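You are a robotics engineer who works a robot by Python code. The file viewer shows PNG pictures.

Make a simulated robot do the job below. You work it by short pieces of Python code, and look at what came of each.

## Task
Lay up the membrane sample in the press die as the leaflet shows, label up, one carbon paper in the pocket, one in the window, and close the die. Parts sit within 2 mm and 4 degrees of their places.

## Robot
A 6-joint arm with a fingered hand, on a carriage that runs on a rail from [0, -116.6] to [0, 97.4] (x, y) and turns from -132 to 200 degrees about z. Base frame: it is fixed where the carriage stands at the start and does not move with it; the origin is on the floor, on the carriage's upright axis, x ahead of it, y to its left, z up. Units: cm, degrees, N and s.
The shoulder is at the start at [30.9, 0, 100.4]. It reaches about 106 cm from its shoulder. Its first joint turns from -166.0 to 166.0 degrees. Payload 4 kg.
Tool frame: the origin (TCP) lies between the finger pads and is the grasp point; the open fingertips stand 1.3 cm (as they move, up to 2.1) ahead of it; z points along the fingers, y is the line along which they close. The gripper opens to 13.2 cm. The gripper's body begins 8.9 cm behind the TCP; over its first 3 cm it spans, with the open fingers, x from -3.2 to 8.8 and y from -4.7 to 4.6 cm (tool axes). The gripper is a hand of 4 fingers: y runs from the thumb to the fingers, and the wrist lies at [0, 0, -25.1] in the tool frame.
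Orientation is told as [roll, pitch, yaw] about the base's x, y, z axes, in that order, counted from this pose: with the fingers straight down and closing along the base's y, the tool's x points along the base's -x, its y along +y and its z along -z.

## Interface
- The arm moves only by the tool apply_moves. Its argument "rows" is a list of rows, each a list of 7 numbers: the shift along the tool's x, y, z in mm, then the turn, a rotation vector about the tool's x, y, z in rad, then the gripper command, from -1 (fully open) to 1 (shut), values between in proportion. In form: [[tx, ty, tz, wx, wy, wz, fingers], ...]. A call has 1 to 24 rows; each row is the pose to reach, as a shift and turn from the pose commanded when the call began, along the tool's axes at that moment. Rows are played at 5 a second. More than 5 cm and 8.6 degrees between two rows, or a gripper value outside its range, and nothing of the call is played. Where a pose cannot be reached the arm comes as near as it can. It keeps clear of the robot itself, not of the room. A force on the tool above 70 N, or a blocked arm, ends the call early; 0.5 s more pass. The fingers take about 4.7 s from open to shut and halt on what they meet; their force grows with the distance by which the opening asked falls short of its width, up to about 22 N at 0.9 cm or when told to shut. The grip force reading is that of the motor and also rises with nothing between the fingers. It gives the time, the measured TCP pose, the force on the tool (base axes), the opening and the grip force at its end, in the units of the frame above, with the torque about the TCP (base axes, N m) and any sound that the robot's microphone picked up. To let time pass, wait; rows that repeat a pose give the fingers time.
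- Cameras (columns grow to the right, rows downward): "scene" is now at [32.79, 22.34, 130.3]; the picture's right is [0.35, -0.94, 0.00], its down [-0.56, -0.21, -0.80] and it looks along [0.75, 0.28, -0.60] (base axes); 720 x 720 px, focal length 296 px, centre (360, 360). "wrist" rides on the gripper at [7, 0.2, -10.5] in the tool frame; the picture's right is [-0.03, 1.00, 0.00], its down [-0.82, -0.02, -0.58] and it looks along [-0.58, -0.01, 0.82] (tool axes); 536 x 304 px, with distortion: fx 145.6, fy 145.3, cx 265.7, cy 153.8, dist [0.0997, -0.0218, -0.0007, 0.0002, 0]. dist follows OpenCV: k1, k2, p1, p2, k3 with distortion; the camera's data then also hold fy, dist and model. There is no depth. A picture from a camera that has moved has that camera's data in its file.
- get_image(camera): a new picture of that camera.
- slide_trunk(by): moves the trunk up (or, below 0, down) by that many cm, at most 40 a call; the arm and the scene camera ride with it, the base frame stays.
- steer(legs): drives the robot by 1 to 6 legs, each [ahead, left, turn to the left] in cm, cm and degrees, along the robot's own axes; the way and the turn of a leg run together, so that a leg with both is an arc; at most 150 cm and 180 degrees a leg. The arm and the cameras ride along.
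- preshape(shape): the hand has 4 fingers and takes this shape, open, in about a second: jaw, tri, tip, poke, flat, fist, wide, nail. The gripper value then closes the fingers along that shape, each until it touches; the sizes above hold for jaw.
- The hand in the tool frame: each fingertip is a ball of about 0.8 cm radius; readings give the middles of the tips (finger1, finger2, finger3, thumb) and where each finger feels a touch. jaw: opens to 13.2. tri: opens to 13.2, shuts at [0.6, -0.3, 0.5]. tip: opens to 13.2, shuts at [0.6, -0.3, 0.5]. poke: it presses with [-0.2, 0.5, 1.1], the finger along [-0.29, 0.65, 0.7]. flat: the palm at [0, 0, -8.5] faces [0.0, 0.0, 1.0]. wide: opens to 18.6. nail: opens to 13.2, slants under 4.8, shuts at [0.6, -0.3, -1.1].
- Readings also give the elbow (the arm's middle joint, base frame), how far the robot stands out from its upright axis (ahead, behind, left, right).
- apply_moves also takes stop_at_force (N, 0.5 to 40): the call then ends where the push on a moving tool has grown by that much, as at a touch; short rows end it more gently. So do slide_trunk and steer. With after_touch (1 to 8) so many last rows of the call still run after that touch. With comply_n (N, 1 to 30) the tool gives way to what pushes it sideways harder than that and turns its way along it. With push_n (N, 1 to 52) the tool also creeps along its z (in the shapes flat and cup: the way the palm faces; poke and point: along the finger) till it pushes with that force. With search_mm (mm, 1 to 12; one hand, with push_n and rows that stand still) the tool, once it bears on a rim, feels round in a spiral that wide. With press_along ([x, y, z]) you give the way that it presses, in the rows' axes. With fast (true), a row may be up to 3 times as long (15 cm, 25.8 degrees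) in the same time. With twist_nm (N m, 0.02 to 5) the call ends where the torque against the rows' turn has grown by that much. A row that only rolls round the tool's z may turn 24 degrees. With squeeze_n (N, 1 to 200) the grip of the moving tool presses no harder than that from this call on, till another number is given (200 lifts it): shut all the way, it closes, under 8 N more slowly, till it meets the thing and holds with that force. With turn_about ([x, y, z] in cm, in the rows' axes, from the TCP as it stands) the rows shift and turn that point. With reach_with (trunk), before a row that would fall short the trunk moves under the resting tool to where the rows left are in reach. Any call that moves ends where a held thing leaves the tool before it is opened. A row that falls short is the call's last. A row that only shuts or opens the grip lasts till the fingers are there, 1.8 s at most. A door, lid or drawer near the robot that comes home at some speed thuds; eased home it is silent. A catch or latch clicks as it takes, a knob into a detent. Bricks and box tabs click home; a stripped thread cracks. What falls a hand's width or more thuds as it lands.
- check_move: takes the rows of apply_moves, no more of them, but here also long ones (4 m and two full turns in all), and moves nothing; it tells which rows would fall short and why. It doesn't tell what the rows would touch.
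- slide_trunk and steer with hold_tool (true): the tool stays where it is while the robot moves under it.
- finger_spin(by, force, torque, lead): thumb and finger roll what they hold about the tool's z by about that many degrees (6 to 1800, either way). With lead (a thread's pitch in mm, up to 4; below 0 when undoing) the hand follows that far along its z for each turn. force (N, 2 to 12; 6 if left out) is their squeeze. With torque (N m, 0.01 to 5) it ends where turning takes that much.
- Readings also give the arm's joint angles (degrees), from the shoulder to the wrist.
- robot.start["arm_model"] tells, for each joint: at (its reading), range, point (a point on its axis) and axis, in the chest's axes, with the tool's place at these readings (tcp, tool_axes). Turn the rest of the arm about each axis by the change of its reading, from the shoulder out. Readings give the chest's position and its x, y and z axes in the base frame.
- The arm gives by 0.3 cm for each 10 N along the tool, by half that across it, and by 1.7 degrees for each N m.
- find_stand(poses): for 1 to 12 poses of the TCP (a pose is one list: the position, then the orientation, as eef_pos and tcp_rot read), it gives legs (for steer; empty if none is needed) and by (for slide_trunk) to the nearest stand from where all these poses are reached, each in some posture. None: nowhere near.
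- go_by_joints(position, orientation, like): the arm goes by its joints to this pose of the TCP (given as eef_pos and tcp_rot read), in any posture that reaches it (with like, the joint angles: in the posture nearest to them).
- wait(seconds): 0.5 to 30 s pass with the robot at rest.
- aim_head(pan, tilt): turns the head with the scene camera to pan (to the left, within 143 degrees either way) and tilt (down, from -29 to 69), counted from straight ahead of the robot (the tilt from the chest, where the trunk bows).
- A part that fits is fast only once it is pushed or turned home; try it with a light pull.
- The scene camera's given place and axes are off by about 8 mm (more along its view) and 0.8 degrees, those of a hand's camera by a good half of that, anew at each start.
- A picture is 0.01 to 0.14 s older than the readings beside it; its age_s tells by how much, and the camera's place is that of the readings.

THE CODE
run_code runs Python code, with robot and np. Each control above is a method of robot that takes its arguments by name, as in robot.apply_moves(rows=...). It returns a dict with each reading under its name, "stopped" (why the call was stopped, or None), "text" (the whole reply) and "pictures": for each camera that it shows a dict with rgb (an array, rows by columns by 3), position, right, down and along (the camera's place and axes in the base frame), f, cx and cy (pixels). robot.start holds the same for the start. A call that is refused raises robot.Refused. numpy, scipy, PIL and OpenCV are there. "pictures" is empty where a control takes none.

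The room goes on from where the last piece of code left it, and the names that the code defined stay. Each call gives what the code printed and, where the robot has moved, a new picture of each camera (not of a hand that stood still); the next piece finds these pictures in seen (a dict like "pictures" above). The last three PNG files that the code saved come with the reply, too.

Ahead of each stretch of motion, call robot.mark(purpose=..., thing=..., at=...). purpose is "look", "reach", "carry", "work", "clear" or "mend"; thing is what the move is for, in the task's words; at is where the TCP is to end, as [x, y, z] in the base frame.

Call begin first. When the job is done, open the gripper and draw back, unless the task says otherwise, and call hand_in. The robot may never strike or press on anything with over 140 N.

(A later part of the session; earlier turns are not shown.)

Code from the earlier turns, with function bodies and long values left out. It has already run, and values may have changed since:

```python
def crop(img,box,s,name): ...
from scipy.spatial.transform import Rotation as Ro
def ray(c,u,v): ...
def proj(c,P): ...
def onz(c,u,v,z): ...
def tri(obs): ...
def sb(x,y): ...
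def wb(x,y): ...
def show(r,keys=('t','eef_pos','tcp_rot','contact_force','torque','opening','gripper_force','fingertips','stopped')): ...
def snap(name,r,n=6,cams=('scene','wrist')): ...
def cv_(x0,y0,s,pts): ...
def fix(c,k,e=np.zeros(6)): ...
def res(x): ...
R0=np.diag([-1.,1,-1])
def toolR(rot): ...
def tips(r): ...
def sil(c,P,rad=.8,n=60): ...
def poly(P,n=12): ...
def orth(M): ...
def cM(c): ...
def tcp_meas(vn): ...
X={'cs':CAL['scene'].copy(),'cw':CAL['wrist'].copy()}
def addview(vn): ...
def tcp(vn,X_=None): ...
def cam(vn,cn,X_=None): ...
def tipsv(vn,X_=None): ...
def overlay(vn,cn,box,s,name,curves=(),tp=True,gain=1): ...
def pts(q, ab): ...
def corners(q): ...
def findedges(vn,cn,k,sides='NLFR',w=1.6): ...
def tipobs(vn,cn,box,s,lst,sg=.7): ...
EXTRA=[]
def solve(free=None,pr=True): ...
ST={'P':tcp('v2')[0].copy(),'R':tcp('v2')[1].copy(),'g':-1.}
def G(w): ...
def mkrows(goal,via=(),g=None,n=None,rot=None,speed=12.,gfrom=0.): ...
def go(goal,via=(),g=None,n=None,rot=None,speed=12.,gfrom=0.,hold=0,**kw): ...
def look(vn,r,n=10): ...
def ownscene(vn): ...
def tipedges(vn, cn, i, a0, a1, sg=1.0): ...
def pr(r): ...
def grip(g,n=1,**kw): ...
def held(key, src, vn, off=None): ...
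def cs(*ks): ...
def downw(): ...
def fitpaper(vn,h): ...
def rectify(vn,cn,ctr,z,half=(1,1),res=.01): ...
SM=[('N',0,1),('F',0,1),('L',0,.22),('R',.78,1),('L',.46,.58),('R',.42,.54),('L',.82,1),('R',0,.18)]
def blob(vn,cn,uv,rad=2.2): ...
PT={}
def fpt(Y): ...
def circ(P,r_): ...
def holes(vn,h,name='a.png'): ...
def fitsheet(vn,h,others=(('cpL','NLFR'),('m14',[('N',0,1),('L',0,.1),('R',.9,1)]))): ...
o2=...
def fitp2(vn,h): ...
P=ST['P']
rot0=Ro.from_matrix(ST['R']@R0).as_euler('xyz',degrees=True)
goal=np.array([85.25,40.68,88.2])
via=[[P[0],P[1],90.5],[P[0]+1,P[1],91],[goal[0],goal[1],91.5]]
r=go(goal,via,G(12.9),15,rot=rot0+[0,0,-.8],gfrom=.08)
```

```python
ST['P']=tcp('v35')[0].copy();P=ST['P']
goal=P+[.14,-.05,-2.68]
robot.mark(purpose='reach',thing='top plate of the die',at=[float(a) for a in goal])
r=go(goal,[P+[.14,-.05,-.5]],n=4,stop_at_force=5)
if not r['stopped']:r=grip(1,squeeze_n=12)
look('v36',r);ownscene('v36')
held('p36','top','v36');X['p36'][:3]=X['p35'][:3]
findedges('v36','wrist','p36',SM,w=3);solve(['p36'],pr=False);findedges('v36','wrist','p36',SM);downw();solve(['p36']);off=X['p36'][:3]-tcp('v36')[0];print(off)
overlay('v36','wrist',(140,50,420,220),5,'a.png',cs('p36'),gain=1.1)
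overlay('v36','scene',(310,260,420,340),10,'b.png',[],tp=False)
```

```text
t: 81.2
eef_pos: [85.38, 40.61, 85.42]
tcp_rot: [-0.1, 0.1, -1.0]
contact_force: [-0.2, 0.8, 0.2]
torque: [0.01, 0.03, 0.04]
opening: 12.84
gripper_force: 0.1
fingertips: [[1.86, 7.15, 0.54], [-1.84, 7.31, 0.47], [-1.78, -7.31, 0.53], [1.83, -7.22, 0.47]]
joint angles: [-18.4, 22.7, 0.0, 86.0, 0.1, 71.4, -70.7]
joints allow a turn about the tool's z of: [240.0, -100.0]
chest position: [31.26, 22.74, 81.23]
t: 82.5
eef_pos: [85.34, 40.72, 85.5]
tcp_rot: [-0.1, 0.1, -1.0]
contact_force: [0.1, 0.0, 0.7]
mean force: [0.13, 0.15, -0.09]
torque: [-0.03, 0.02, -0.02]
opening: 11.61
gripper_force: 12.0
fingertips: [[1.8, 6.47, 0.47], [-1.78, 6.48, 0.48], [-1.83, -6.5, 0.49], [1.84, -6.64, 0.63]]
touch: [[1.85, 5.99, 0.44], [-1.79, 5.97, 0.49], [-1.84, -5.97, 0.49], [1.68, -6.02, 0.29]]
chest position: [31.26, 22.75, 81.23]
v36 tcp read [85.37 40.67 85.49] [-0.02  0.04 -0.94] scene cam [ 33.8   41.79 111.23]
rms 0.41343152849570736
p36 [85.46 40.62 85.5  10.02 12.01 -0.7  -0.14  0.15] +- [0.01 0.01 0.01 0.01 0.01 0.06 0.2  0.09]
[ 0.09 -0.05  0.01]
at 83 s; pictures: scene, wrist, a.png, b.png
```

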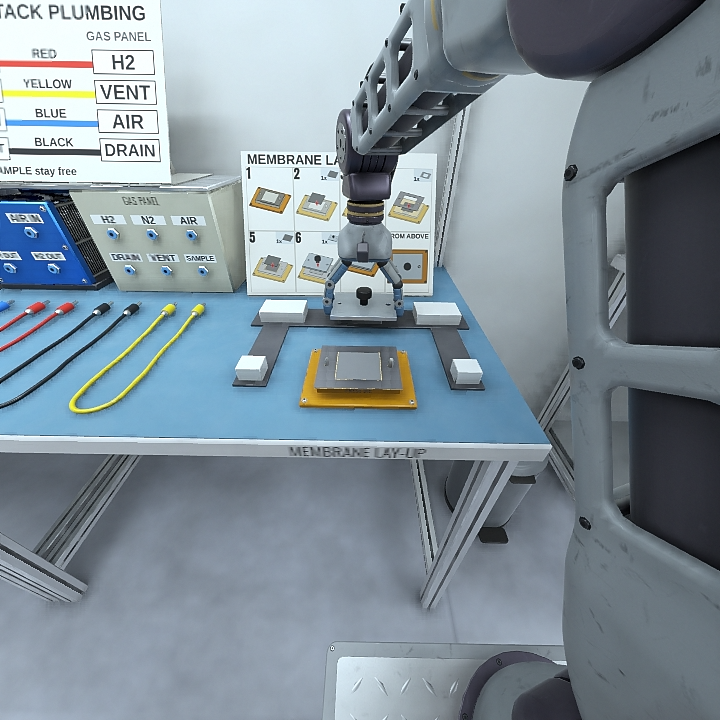

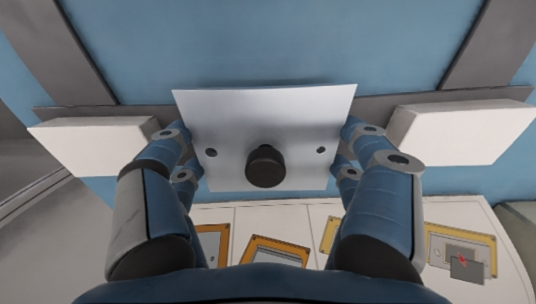

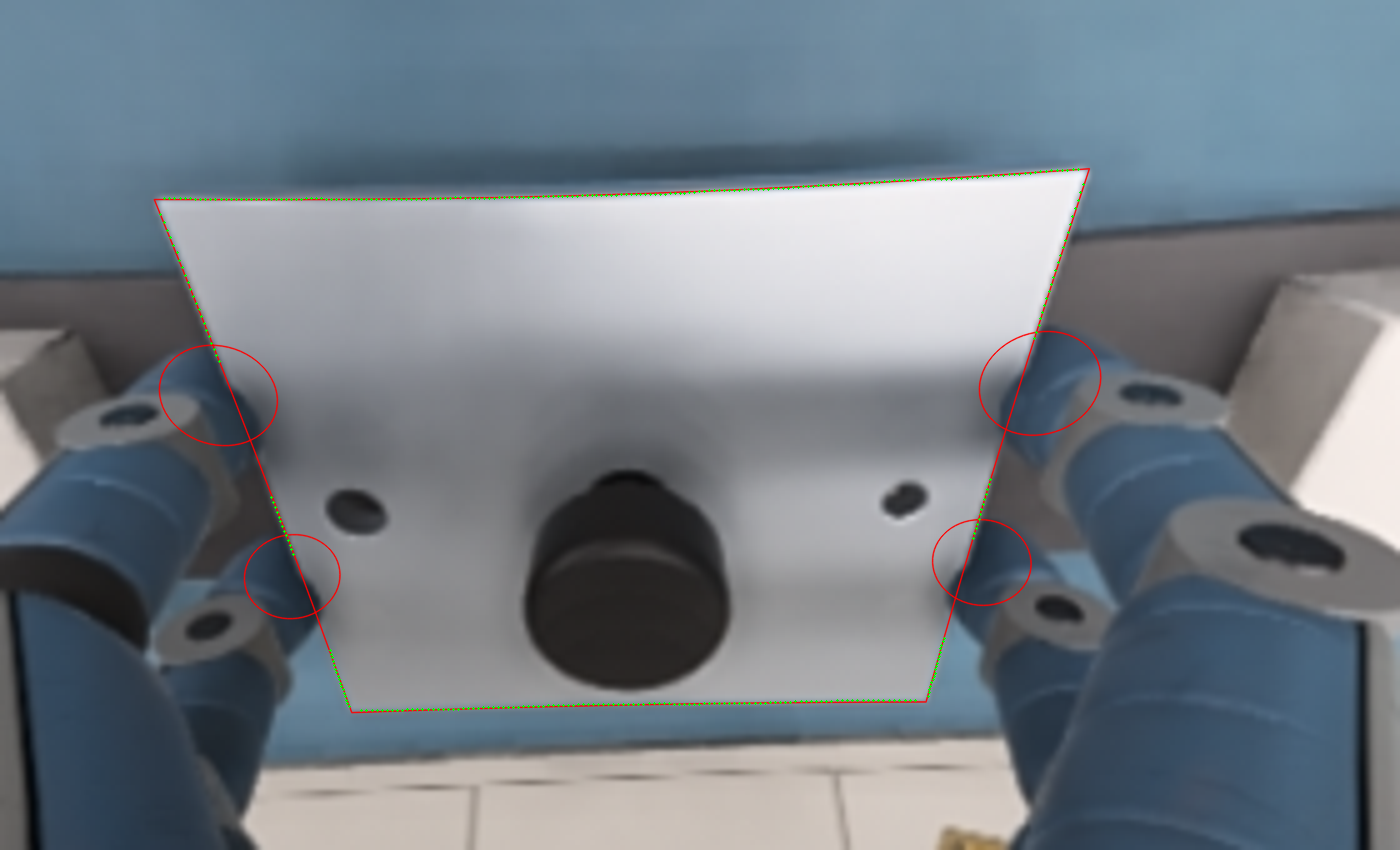

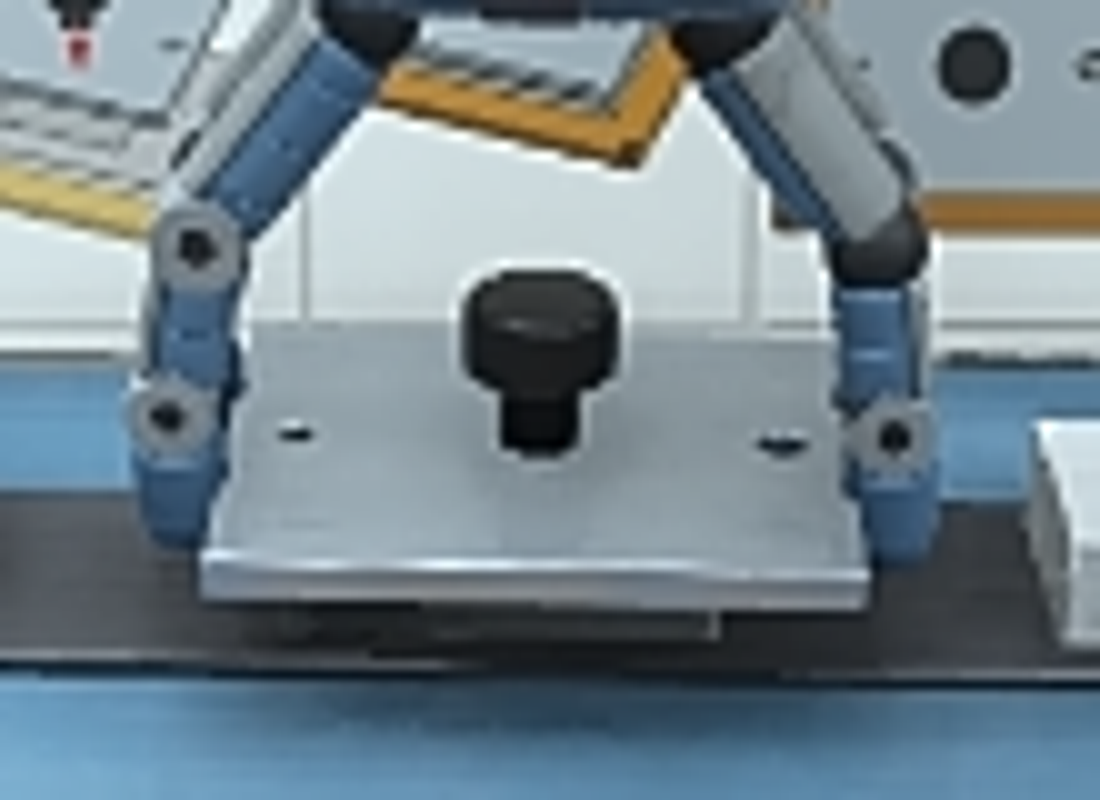

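```python
ST['P']=tcp('v36')[0].copy();P=ST['P'];goal=P+[0,0,1.]
robot.mark(purpose='carry',thing='top plate of the die',at=[float(a) for a in goal])
r=go(goal,n=3,hold=2)
assert not r['stopped']
look('v37',r,n=5);ownscene('v37');held('p37','top','v37',off);findedges('v37','wrist','p37',[s_ for s_ in SM if s_[0]!='F'],w=2);downw();solve(['p37']);o2=X['p37'][:3]-tcp('v37')[0];print(o2)
overlay('v37','wrist',(140,50,420,220),4,'c.png',cs('p37'),gain=1.1)
if abs(o2[2]-off[2])<.1:
    P=ST['P'];goal=np.r_[np.array([67.61,41.37])-off[:2],86.95]
    via=[[P[0],P[1],88.6],[P[0]-2,P[1],88.8],[goal[0]+2,goal[1],89],[goal[0],goal[1],89]]
    robot.mark(purpose='carry',thing='top plate of the die',at=[float(a) for a in goal])
    r=go(goal,via,n=14,rot=rot0+[0,0,-.12],hold=1)
    assert not r['stopped']
    look('v38',r);ownscene('v38');held('p38','top','v38',off)
    overlay('v38','wrist',(140,40,400,210),5.5,'a.png',cs('p38'),gain=1.1,tp=False)
    overlay('v38','scene',(290,310,430,420),9,'b.png',cs('p38'),tp=False)
```

```text
t: 83.6
eef_pos: [85.25, 40.64, 86.6]
tcp_rot: [-0.1, 0.1, -1.0]
contact_force: [-0.2, -0.6, -2.8]
mean force: [0.75, -0.14, -2.46]
torque: [-0.01, -0.02, 0.01]
opening: 11.57
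gripper_force: 12.2
fingertips: [[1.8, 6.47, 0.47], [-1.78, 6.48, 0.48], [-1.77, -6.61, 0.46], [1.84, -6.64, 0.63]]
touch: [[1.74, 6.01, 0.49], [-1.8, 6.01, 0.54], [-1.85, -6.01, 0.55], [1.77, -5.97, 0.12]]
joint angles: [-18.3, 22.5, 0.0, 84.6, 0.1, 73.0, -70.7]
joints allow a turn about the tool's z of: [240.0, -100.0]
chest position: [31.26, 22.75, 81.23]
v37 tcp read [85.31 40.67 86.62] [-0.02  0.03 -0.98] scene cam [ 33.81  41.79 111.23]
rms 0.41061317739898523
p37 [85.4  40.61 86.61 10.02 12.   -0.74  0.1  -0.5 ] +- [0.01 0.04 0.01 0.   0.   0.06 0.6  0.11]
[ 0.09 -0.06 -0.01]
t: 86.8
eef_pos: [67.36, 41.44, 87.23]
tcp_rot: [0.0, -0.1, 0.0]
contact_force: [0.6, 0.6, -2.6]
torque: [0.0, -0.03, -0.01]
opening: 11.54
gripper_force: 11.8
fingertips: [[1.8, 6.47, 0.47], [-1.78, 6.48, 0.48], [-1.82, -6.5, 0.5], [1.84, -6.64, 0.63]]
touch: [[1.77, 5.89, 0.52], [-1.81, 6.01, 0.53], [-1.81, -6.05, 0.45], [1.77, -6.12, 0.22]]
joint angles: [-27.3, 0.8, 0.0, 112.9, 0.0, 66.3, -62.7]
joints allow a turn about the tool's z of: [230.0, -110.0]
chest position: [31.26, 22.74, 81.23]
v38 tcp read [67.42 41.39 87.11] [-0.   -0.12  0.04] scene cam [ 33.81  41.79 111.23]
at 87 s; pictures: scene, wrist, c.png, a.png, b.png
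```

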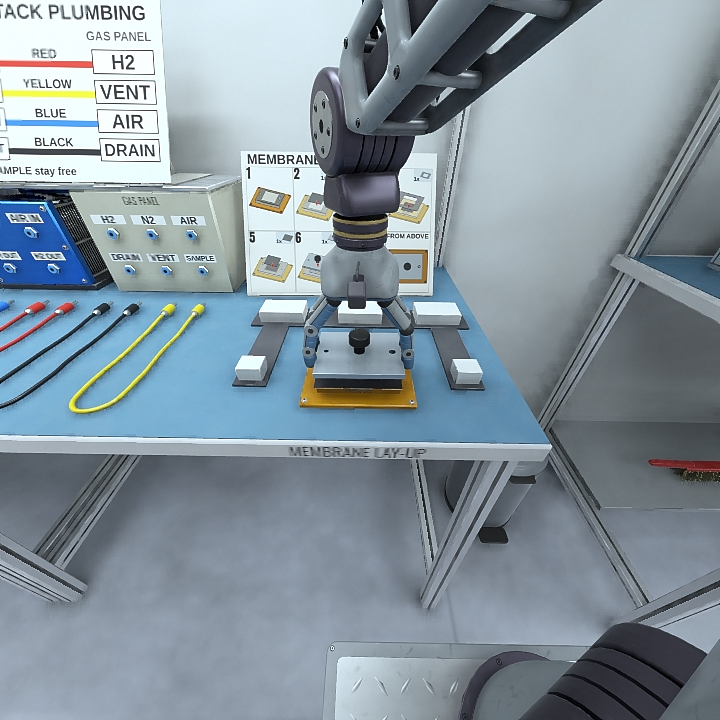

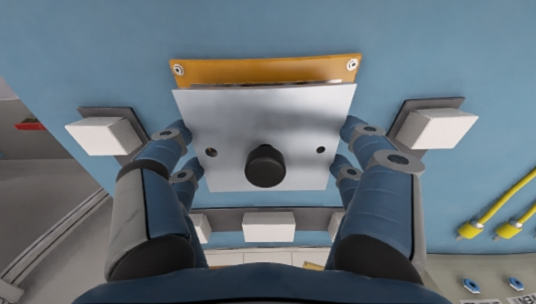

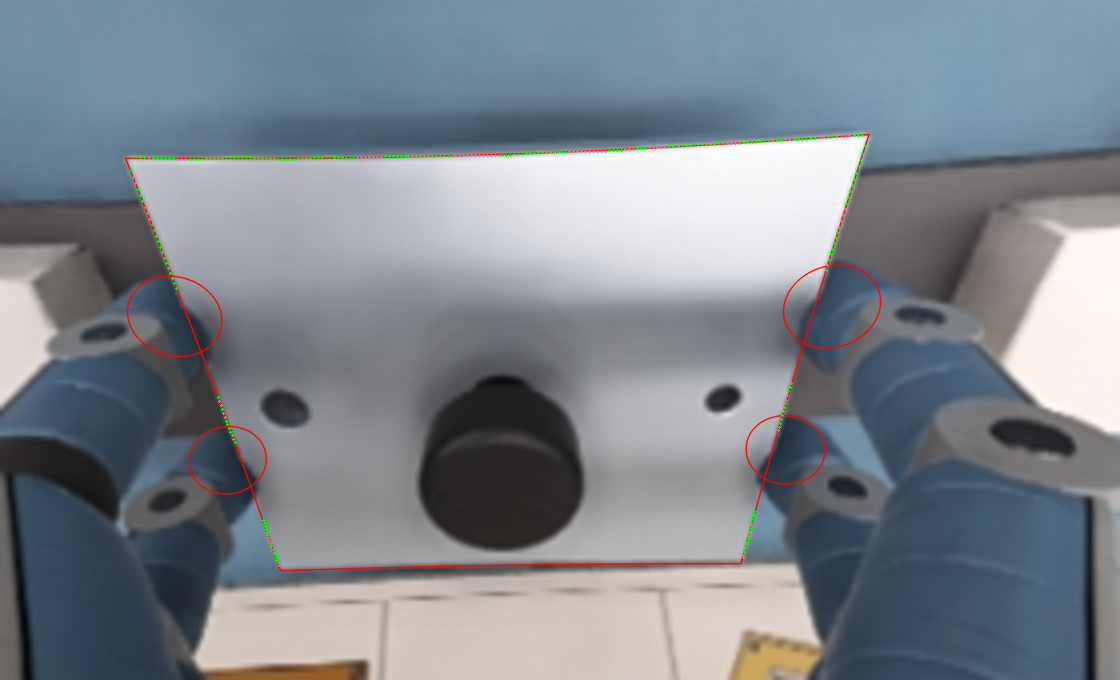

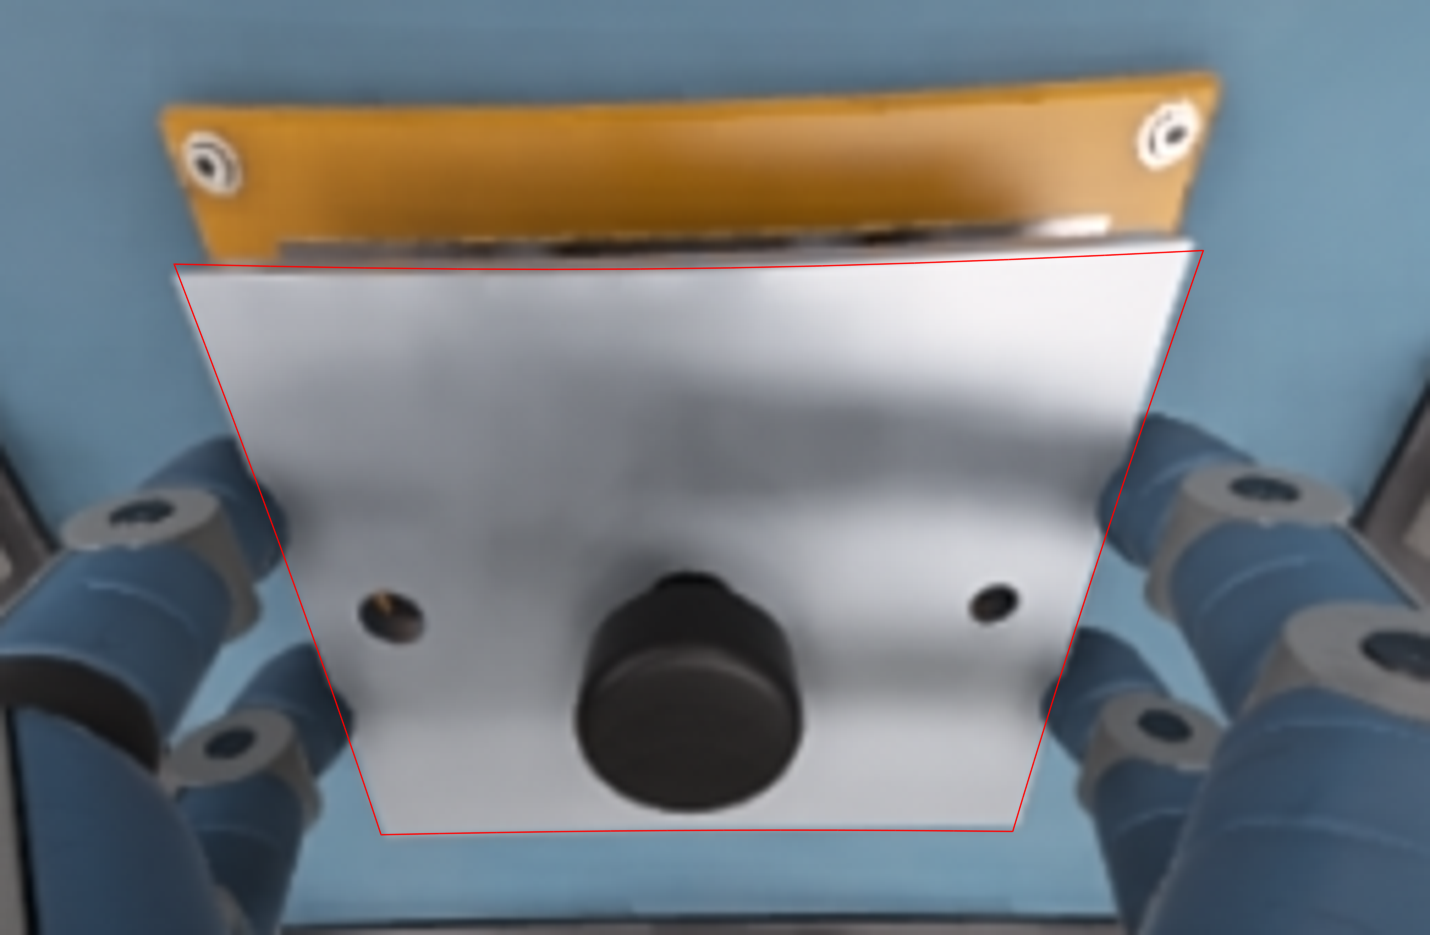

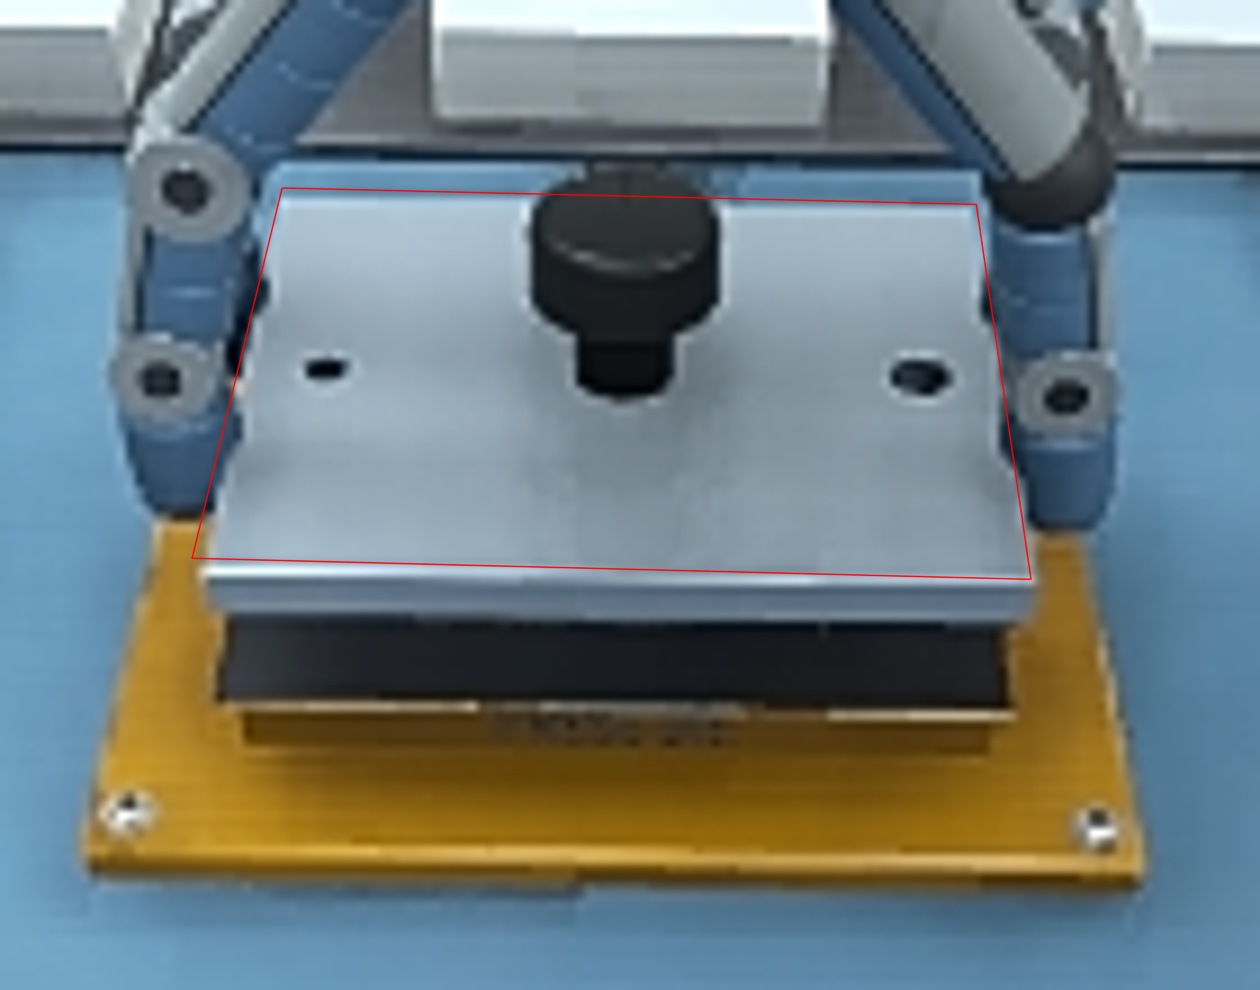

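```python
def fitplate(vn,h):
    X[h][5]=.2
    for k in('kR','kL'):PT[vn,k]=blob(vn,'wrist',proj(cam(vn,'wrist'),X[k])[0])
    EXTRA.append(lambda Y:(Ro.from_matrix(tcp(vn,Y)[1]@R0).as_euler('xyz',degrees=True)[:2]-[0,-.19])/.05)
    solve(['t'+vn],pr=False);X[h][:3]=tcp(vn)[0]+off;X['s'+vn]=X['sv20'].copy()
    for it in range(2):
        findedges(vn,'wrist',h,SM,w=2.2 if it==0 else 1.3)
        findedges(vn,'scene',h,[('F',0,.33),('F',.67,1),('L',0,.25),('R',.75,1),('L',.8,1),('R',0,.2)])
        downw();solve([h,'t'+vn],pr=it==1)
    print('tcp',tcp(vn)[0],'plate-tcp',X[h][:3]-tcp(vn)[0],'plate-die',X[h][:3]-X['die'][:3],X[h][5]-X['die'][5])
fitplate('v38','p38')
for vn in('v12','v20','v21','v31'):print(Ro.from_matrix(tcp(vn)[1]@R0).as_euler('xyz',degrees=True))
print(X['m12'][:2],X['f21'][:2],X['win'][:2],X['die'][:2])
overlay('v38','wrist',(140,40,400,210),5.5,'a.png',cs('p38'),gain=1.1,tp=False)
overlay('v38','scene',(290,310,430,420),9,'b.png',cs('p38'),tp=False)
```

```text
rms 0.4126800821209286
p38 [67.5  41.29 87.03 10.01 12.01  0.24 -0.02 -0.33] +- [0.01 0.01 0.01 0.01 0.01 0.07 0.13 0.1 ]
tv38 [-0.01 -0.04 -0.06  0.   -0.06 -0.03] +- [0.01 0.01 0.01 0.04 0.04 0.05]
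tcp [67.41 41.35 87.05] plate-tcp [ 0.1  -0.06 -0.02] plate-die [-0.08 -0.04  2.72] 0.2160530989625999
[-0.04 -0.13  0.03]
[-0.03 -0.17  0.07]
[-0.09 -0.24  0.07]
[-0.06 -0.17  0.07]
[67.65 41.4 ] [67.54 41.38] [67.62 41.37] [67.58 41.33]
at 87 s; pictures: a.png, b.png
```

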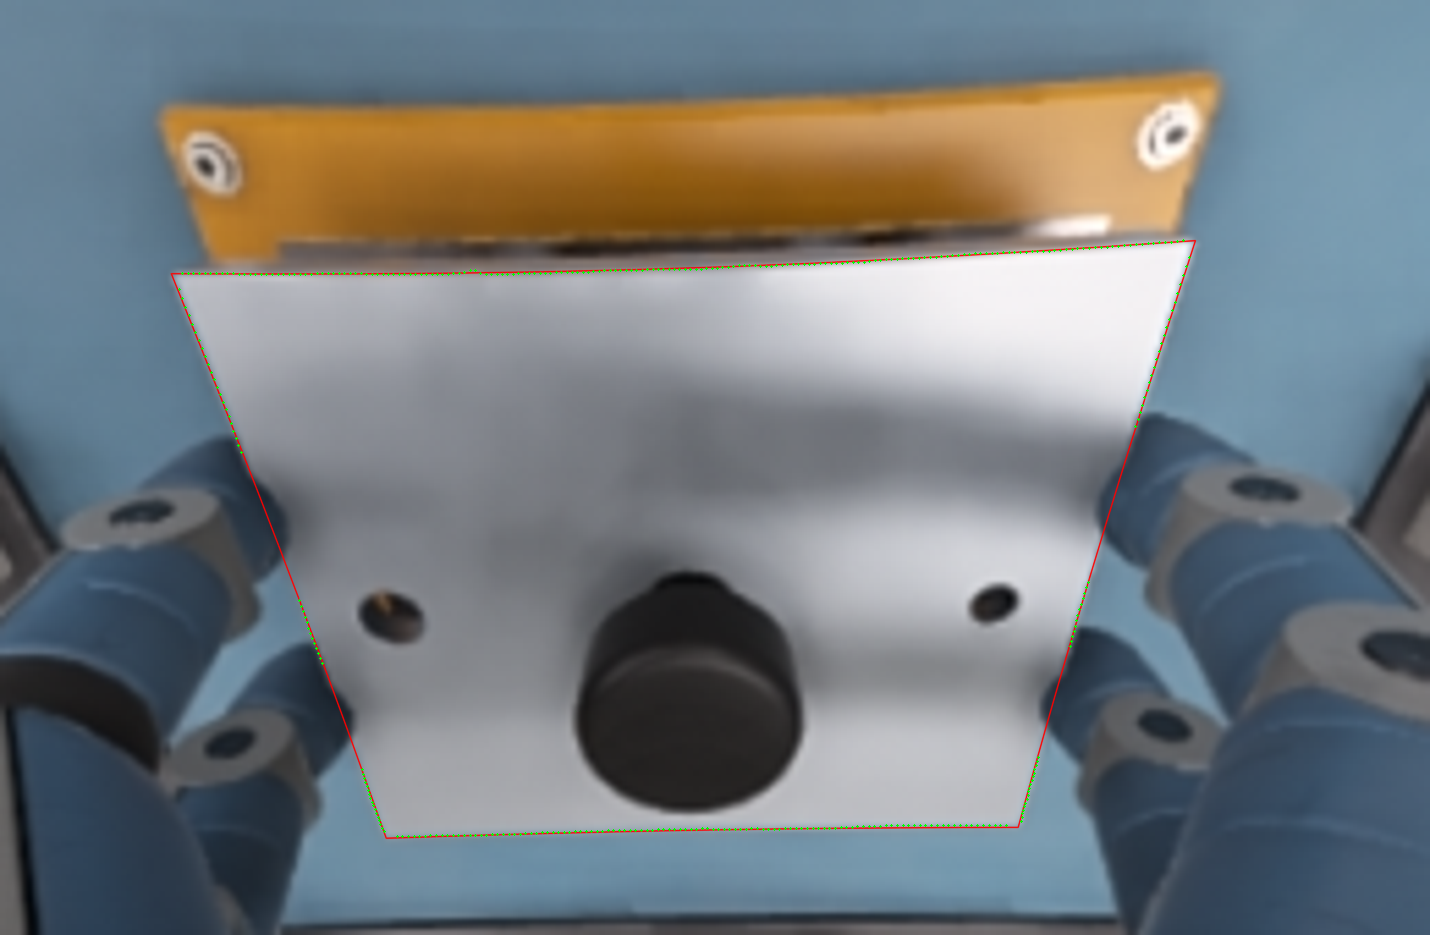

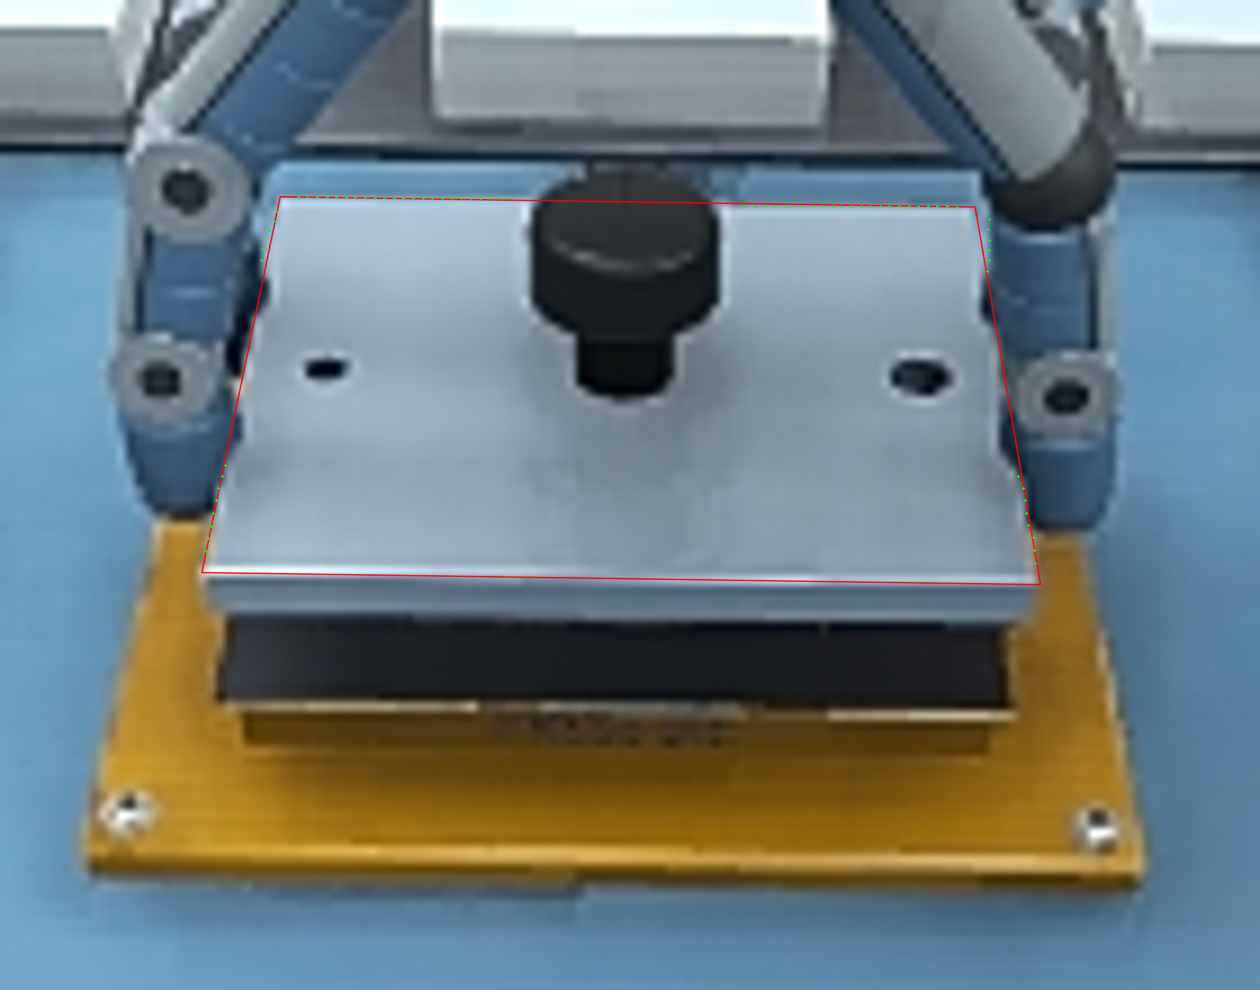

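```python
ST['P']=tcp('v38')[0].copy();P=ST['P']
goal=P+[.09,.05,-1.9]
robot.mark(purpose='carry',thing='top plate of the die',at=[float(a) for a in goal])
r=go(goal,[P+[.09,.05,-.05],P+[.09,.05,-.15]],n=8,rot=rot0+[0,0,-.25],stop_at_force=5,hold=2)
look('v39',r);ownscene('v39');held('p39','top','v39',off);fitplate('v39','p39')
overlay('v39','wrist',(140,40,400,210),5.5,'a.png',[],gain=1.1,tp=False)
overlay('v39','scene',(290,320,430,420),9,'b.png',[],tp=False)
```

```text
t: 88.5
eef_pos: [67.54, 41.63, 86.21]
tcp_rot: [0.0, 0.0, -0.1]
contact_force: [-0.9, -0.5, -3.3]
torque: [-0.01, 0.03, -0.08]
opening: 11.54
gripper_force: 12.7
fingertips: [[1.78, 6.42, 0.63], [-1.8, 6.48, 0.64], [-1.79, -6.54, 0.45], [1.84, -6.64, 0.63]]
touch: [[1.74, 5.97, 0.53], [-1.81, 5.89, 0.58], [-1.77, -6.09, 0.42], [1.99, -6.1, 0.19]]
joint angles: [-27.3, 1.5, 0.0, 113.5, -0.1, 65.0, -62.6]
joints allow a turn about the tool's z of: [230.0, -110.0]
chest position: [31.26, 22.74, 81.23]
stopped in row 6: the force on the tool changed by as much as was asked; the commanded pose now lies on the row's line, as far along as the tool got
v39 tcp read [67.59 41.48 86.14] [-0.01 -0.08 -0.05] scene cam [ 33.81  41.78 111.23]
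rms 0.4120005119933392
p39 [67.7  41.41 86.11 10.01 12.01  0.14 -0.39 -0.14] +- [0.01 0.01 0.01 0.01 0.01 0.07 0.13 0.1 ]
tv39 [ 0.03 -0.01 -0.01  0.   -0.08  0.03] +- [0.01 0.01 0.01 0.04 0.05 0.05]
tcp [67.62 41.47 86.13] plate-tcp [ 0.09 -0.06 -0.02] plate-die [0.12 0.08 1.8 ] 0.11683342808949168
at 88 s; pictures: scene, wrist, a.png, b.png
```

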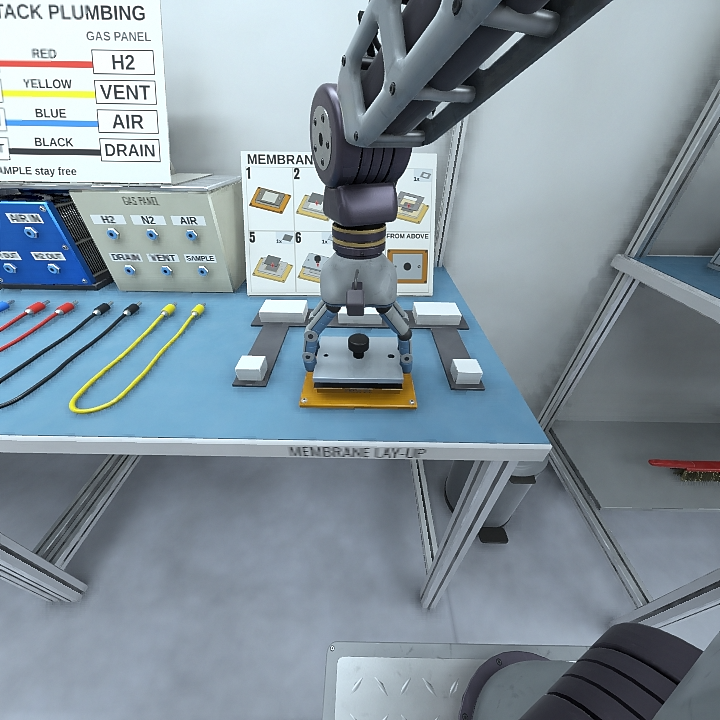

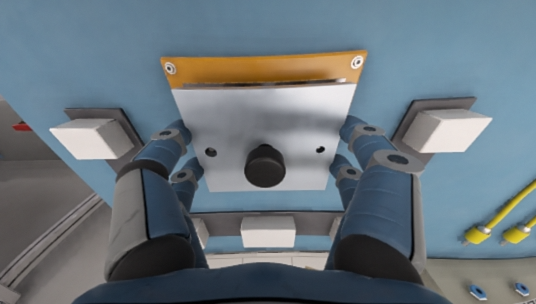

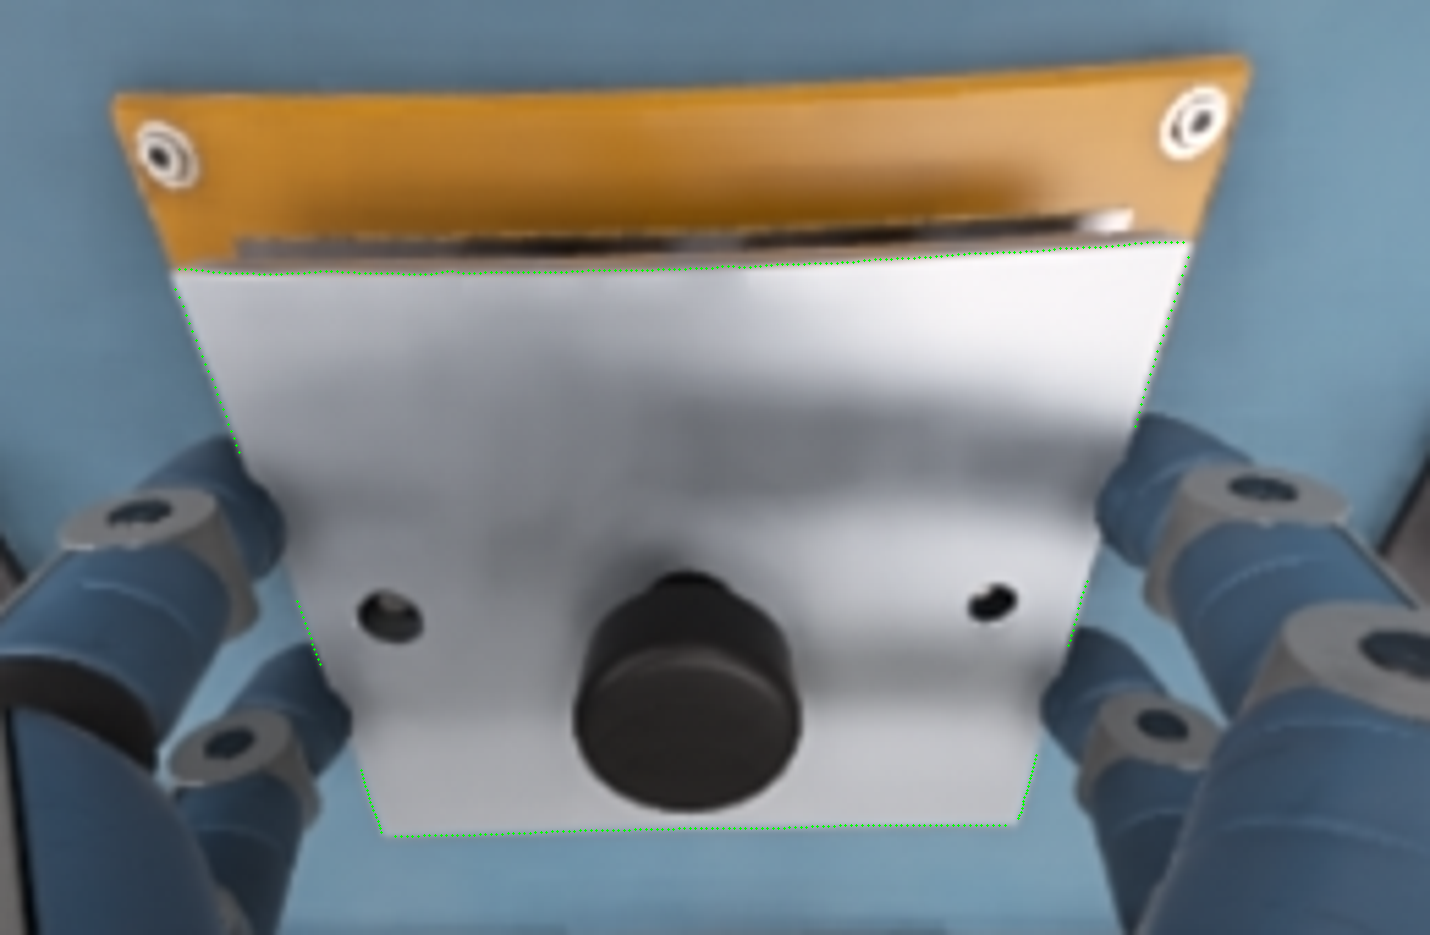

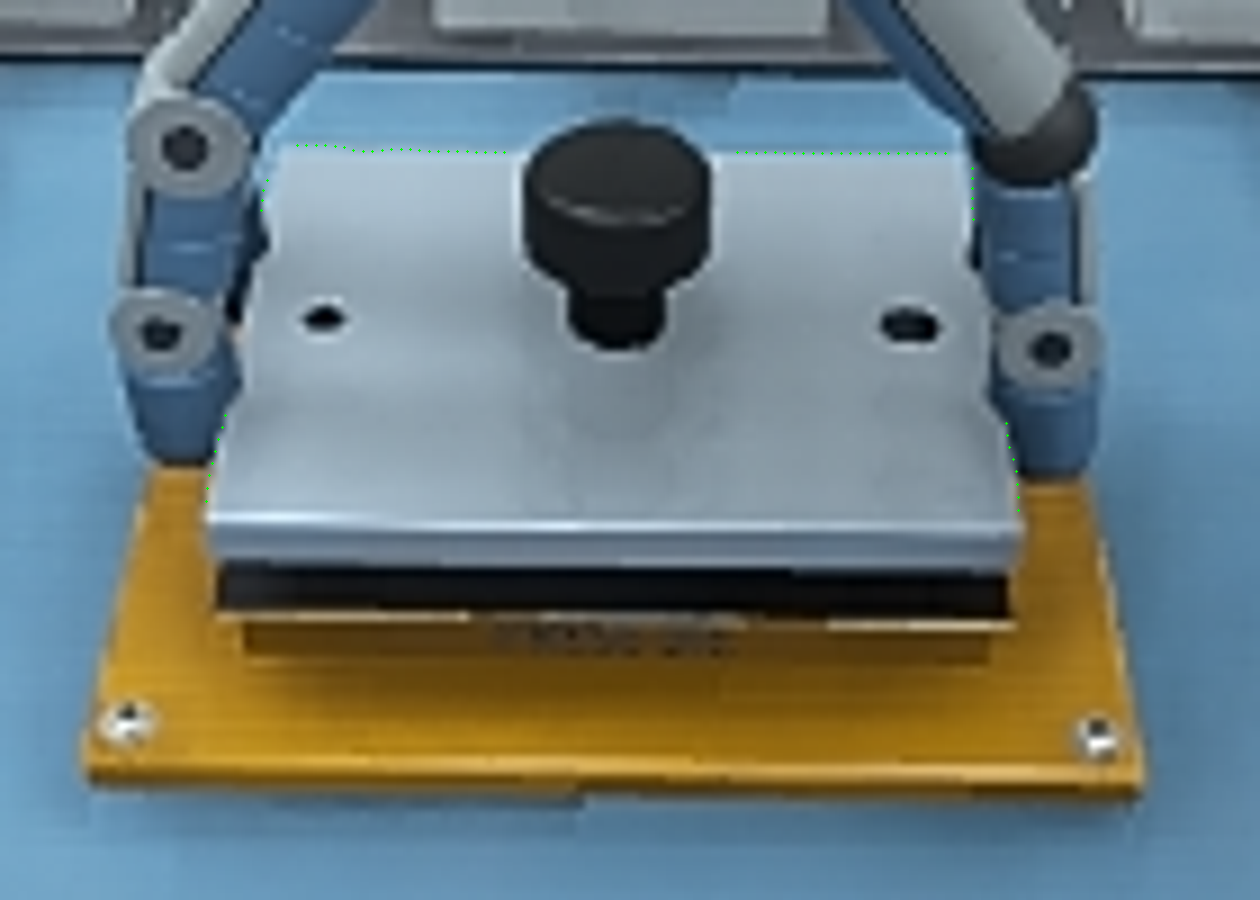

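```python
ST['P']=tcp('v39')[0].copy();P=ST['P']
goal=P+[-.09,-.06,-.97]
robot.mark(purpose='carry',thing='top plate of the die',at=[float(a) for a in goal])
r=go(goal,[P+[-.09,-.06,0],P+[-.09,-.06,-.05]],n=6,stop_at_force=6,hold=2)
look('v40',r);ownscene('v40');held('p40','top','v40',off);fitplate('v40','p40')
overlay('v40','wrist',(140,40,400,210),5.5,'a.png',[],gain=1.1,tp=False)
overlay('v40','scene',(290,320,430,420),9,'b.png',[],tp=False)
```

```text
t: 90.4
eef_pos: [67.66, 41.41, 85.26]
tcp_rot: [0.0, 0.0, -0.1]
contact_force: [0.0, 0.1, 3.0]
mean force: [-1.27, 0.13, 1.97]
torque: [0.03, -0.01, -0.04]
opening: 11.51
gripper_force: 11.7
fingertips: [[1.79, 6.43, 0.49], [-1.8, 6.48, 0.64], [-1.79, -6.54, 0.45], [1.88, -6.66, 0.69]]
touch: [[1.82, 5.92, 0.59], [-1.79, 6.01, 0.54], [-1.77, -5.99, 0.65], [1.91, -6.19, 0.29]]
joint angles: [-27.2, 1.9, 0.0, 114.6, 0.0, 63.6, -62.6]
joints allow a turn about the tool's z of: [230.0, -110.0]
chest position: [31.25, 22.75, 81.23]
v40 tcp read [67.62 41.38 85.22] [ 0.01 -0.05 -0.07] scene cam [ 33.8   41.79 111.23]
rms 0.4116695677400181
p40 [67.67 41.32 85.23 10.01 12.01  0.15 -0.06  0.09] +- [0.01 0.01 0.01 0.01 0.01 0.07 0.13 0.1 ]
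tv40 [-0.04  0.01  0.03  0.01 -0.12  0.01] +- [0.01 0.01 0.01 0.04 0.05 0.05]
tcp [67.58 41.39 85.25] plate-tcp [ 0.09 -0.07 -0.02] plate-die [ 0.09 -0.01  0.92] 0.1297086252054325
at 91 s; pictures: scene, wrist, a.png, b.png
```

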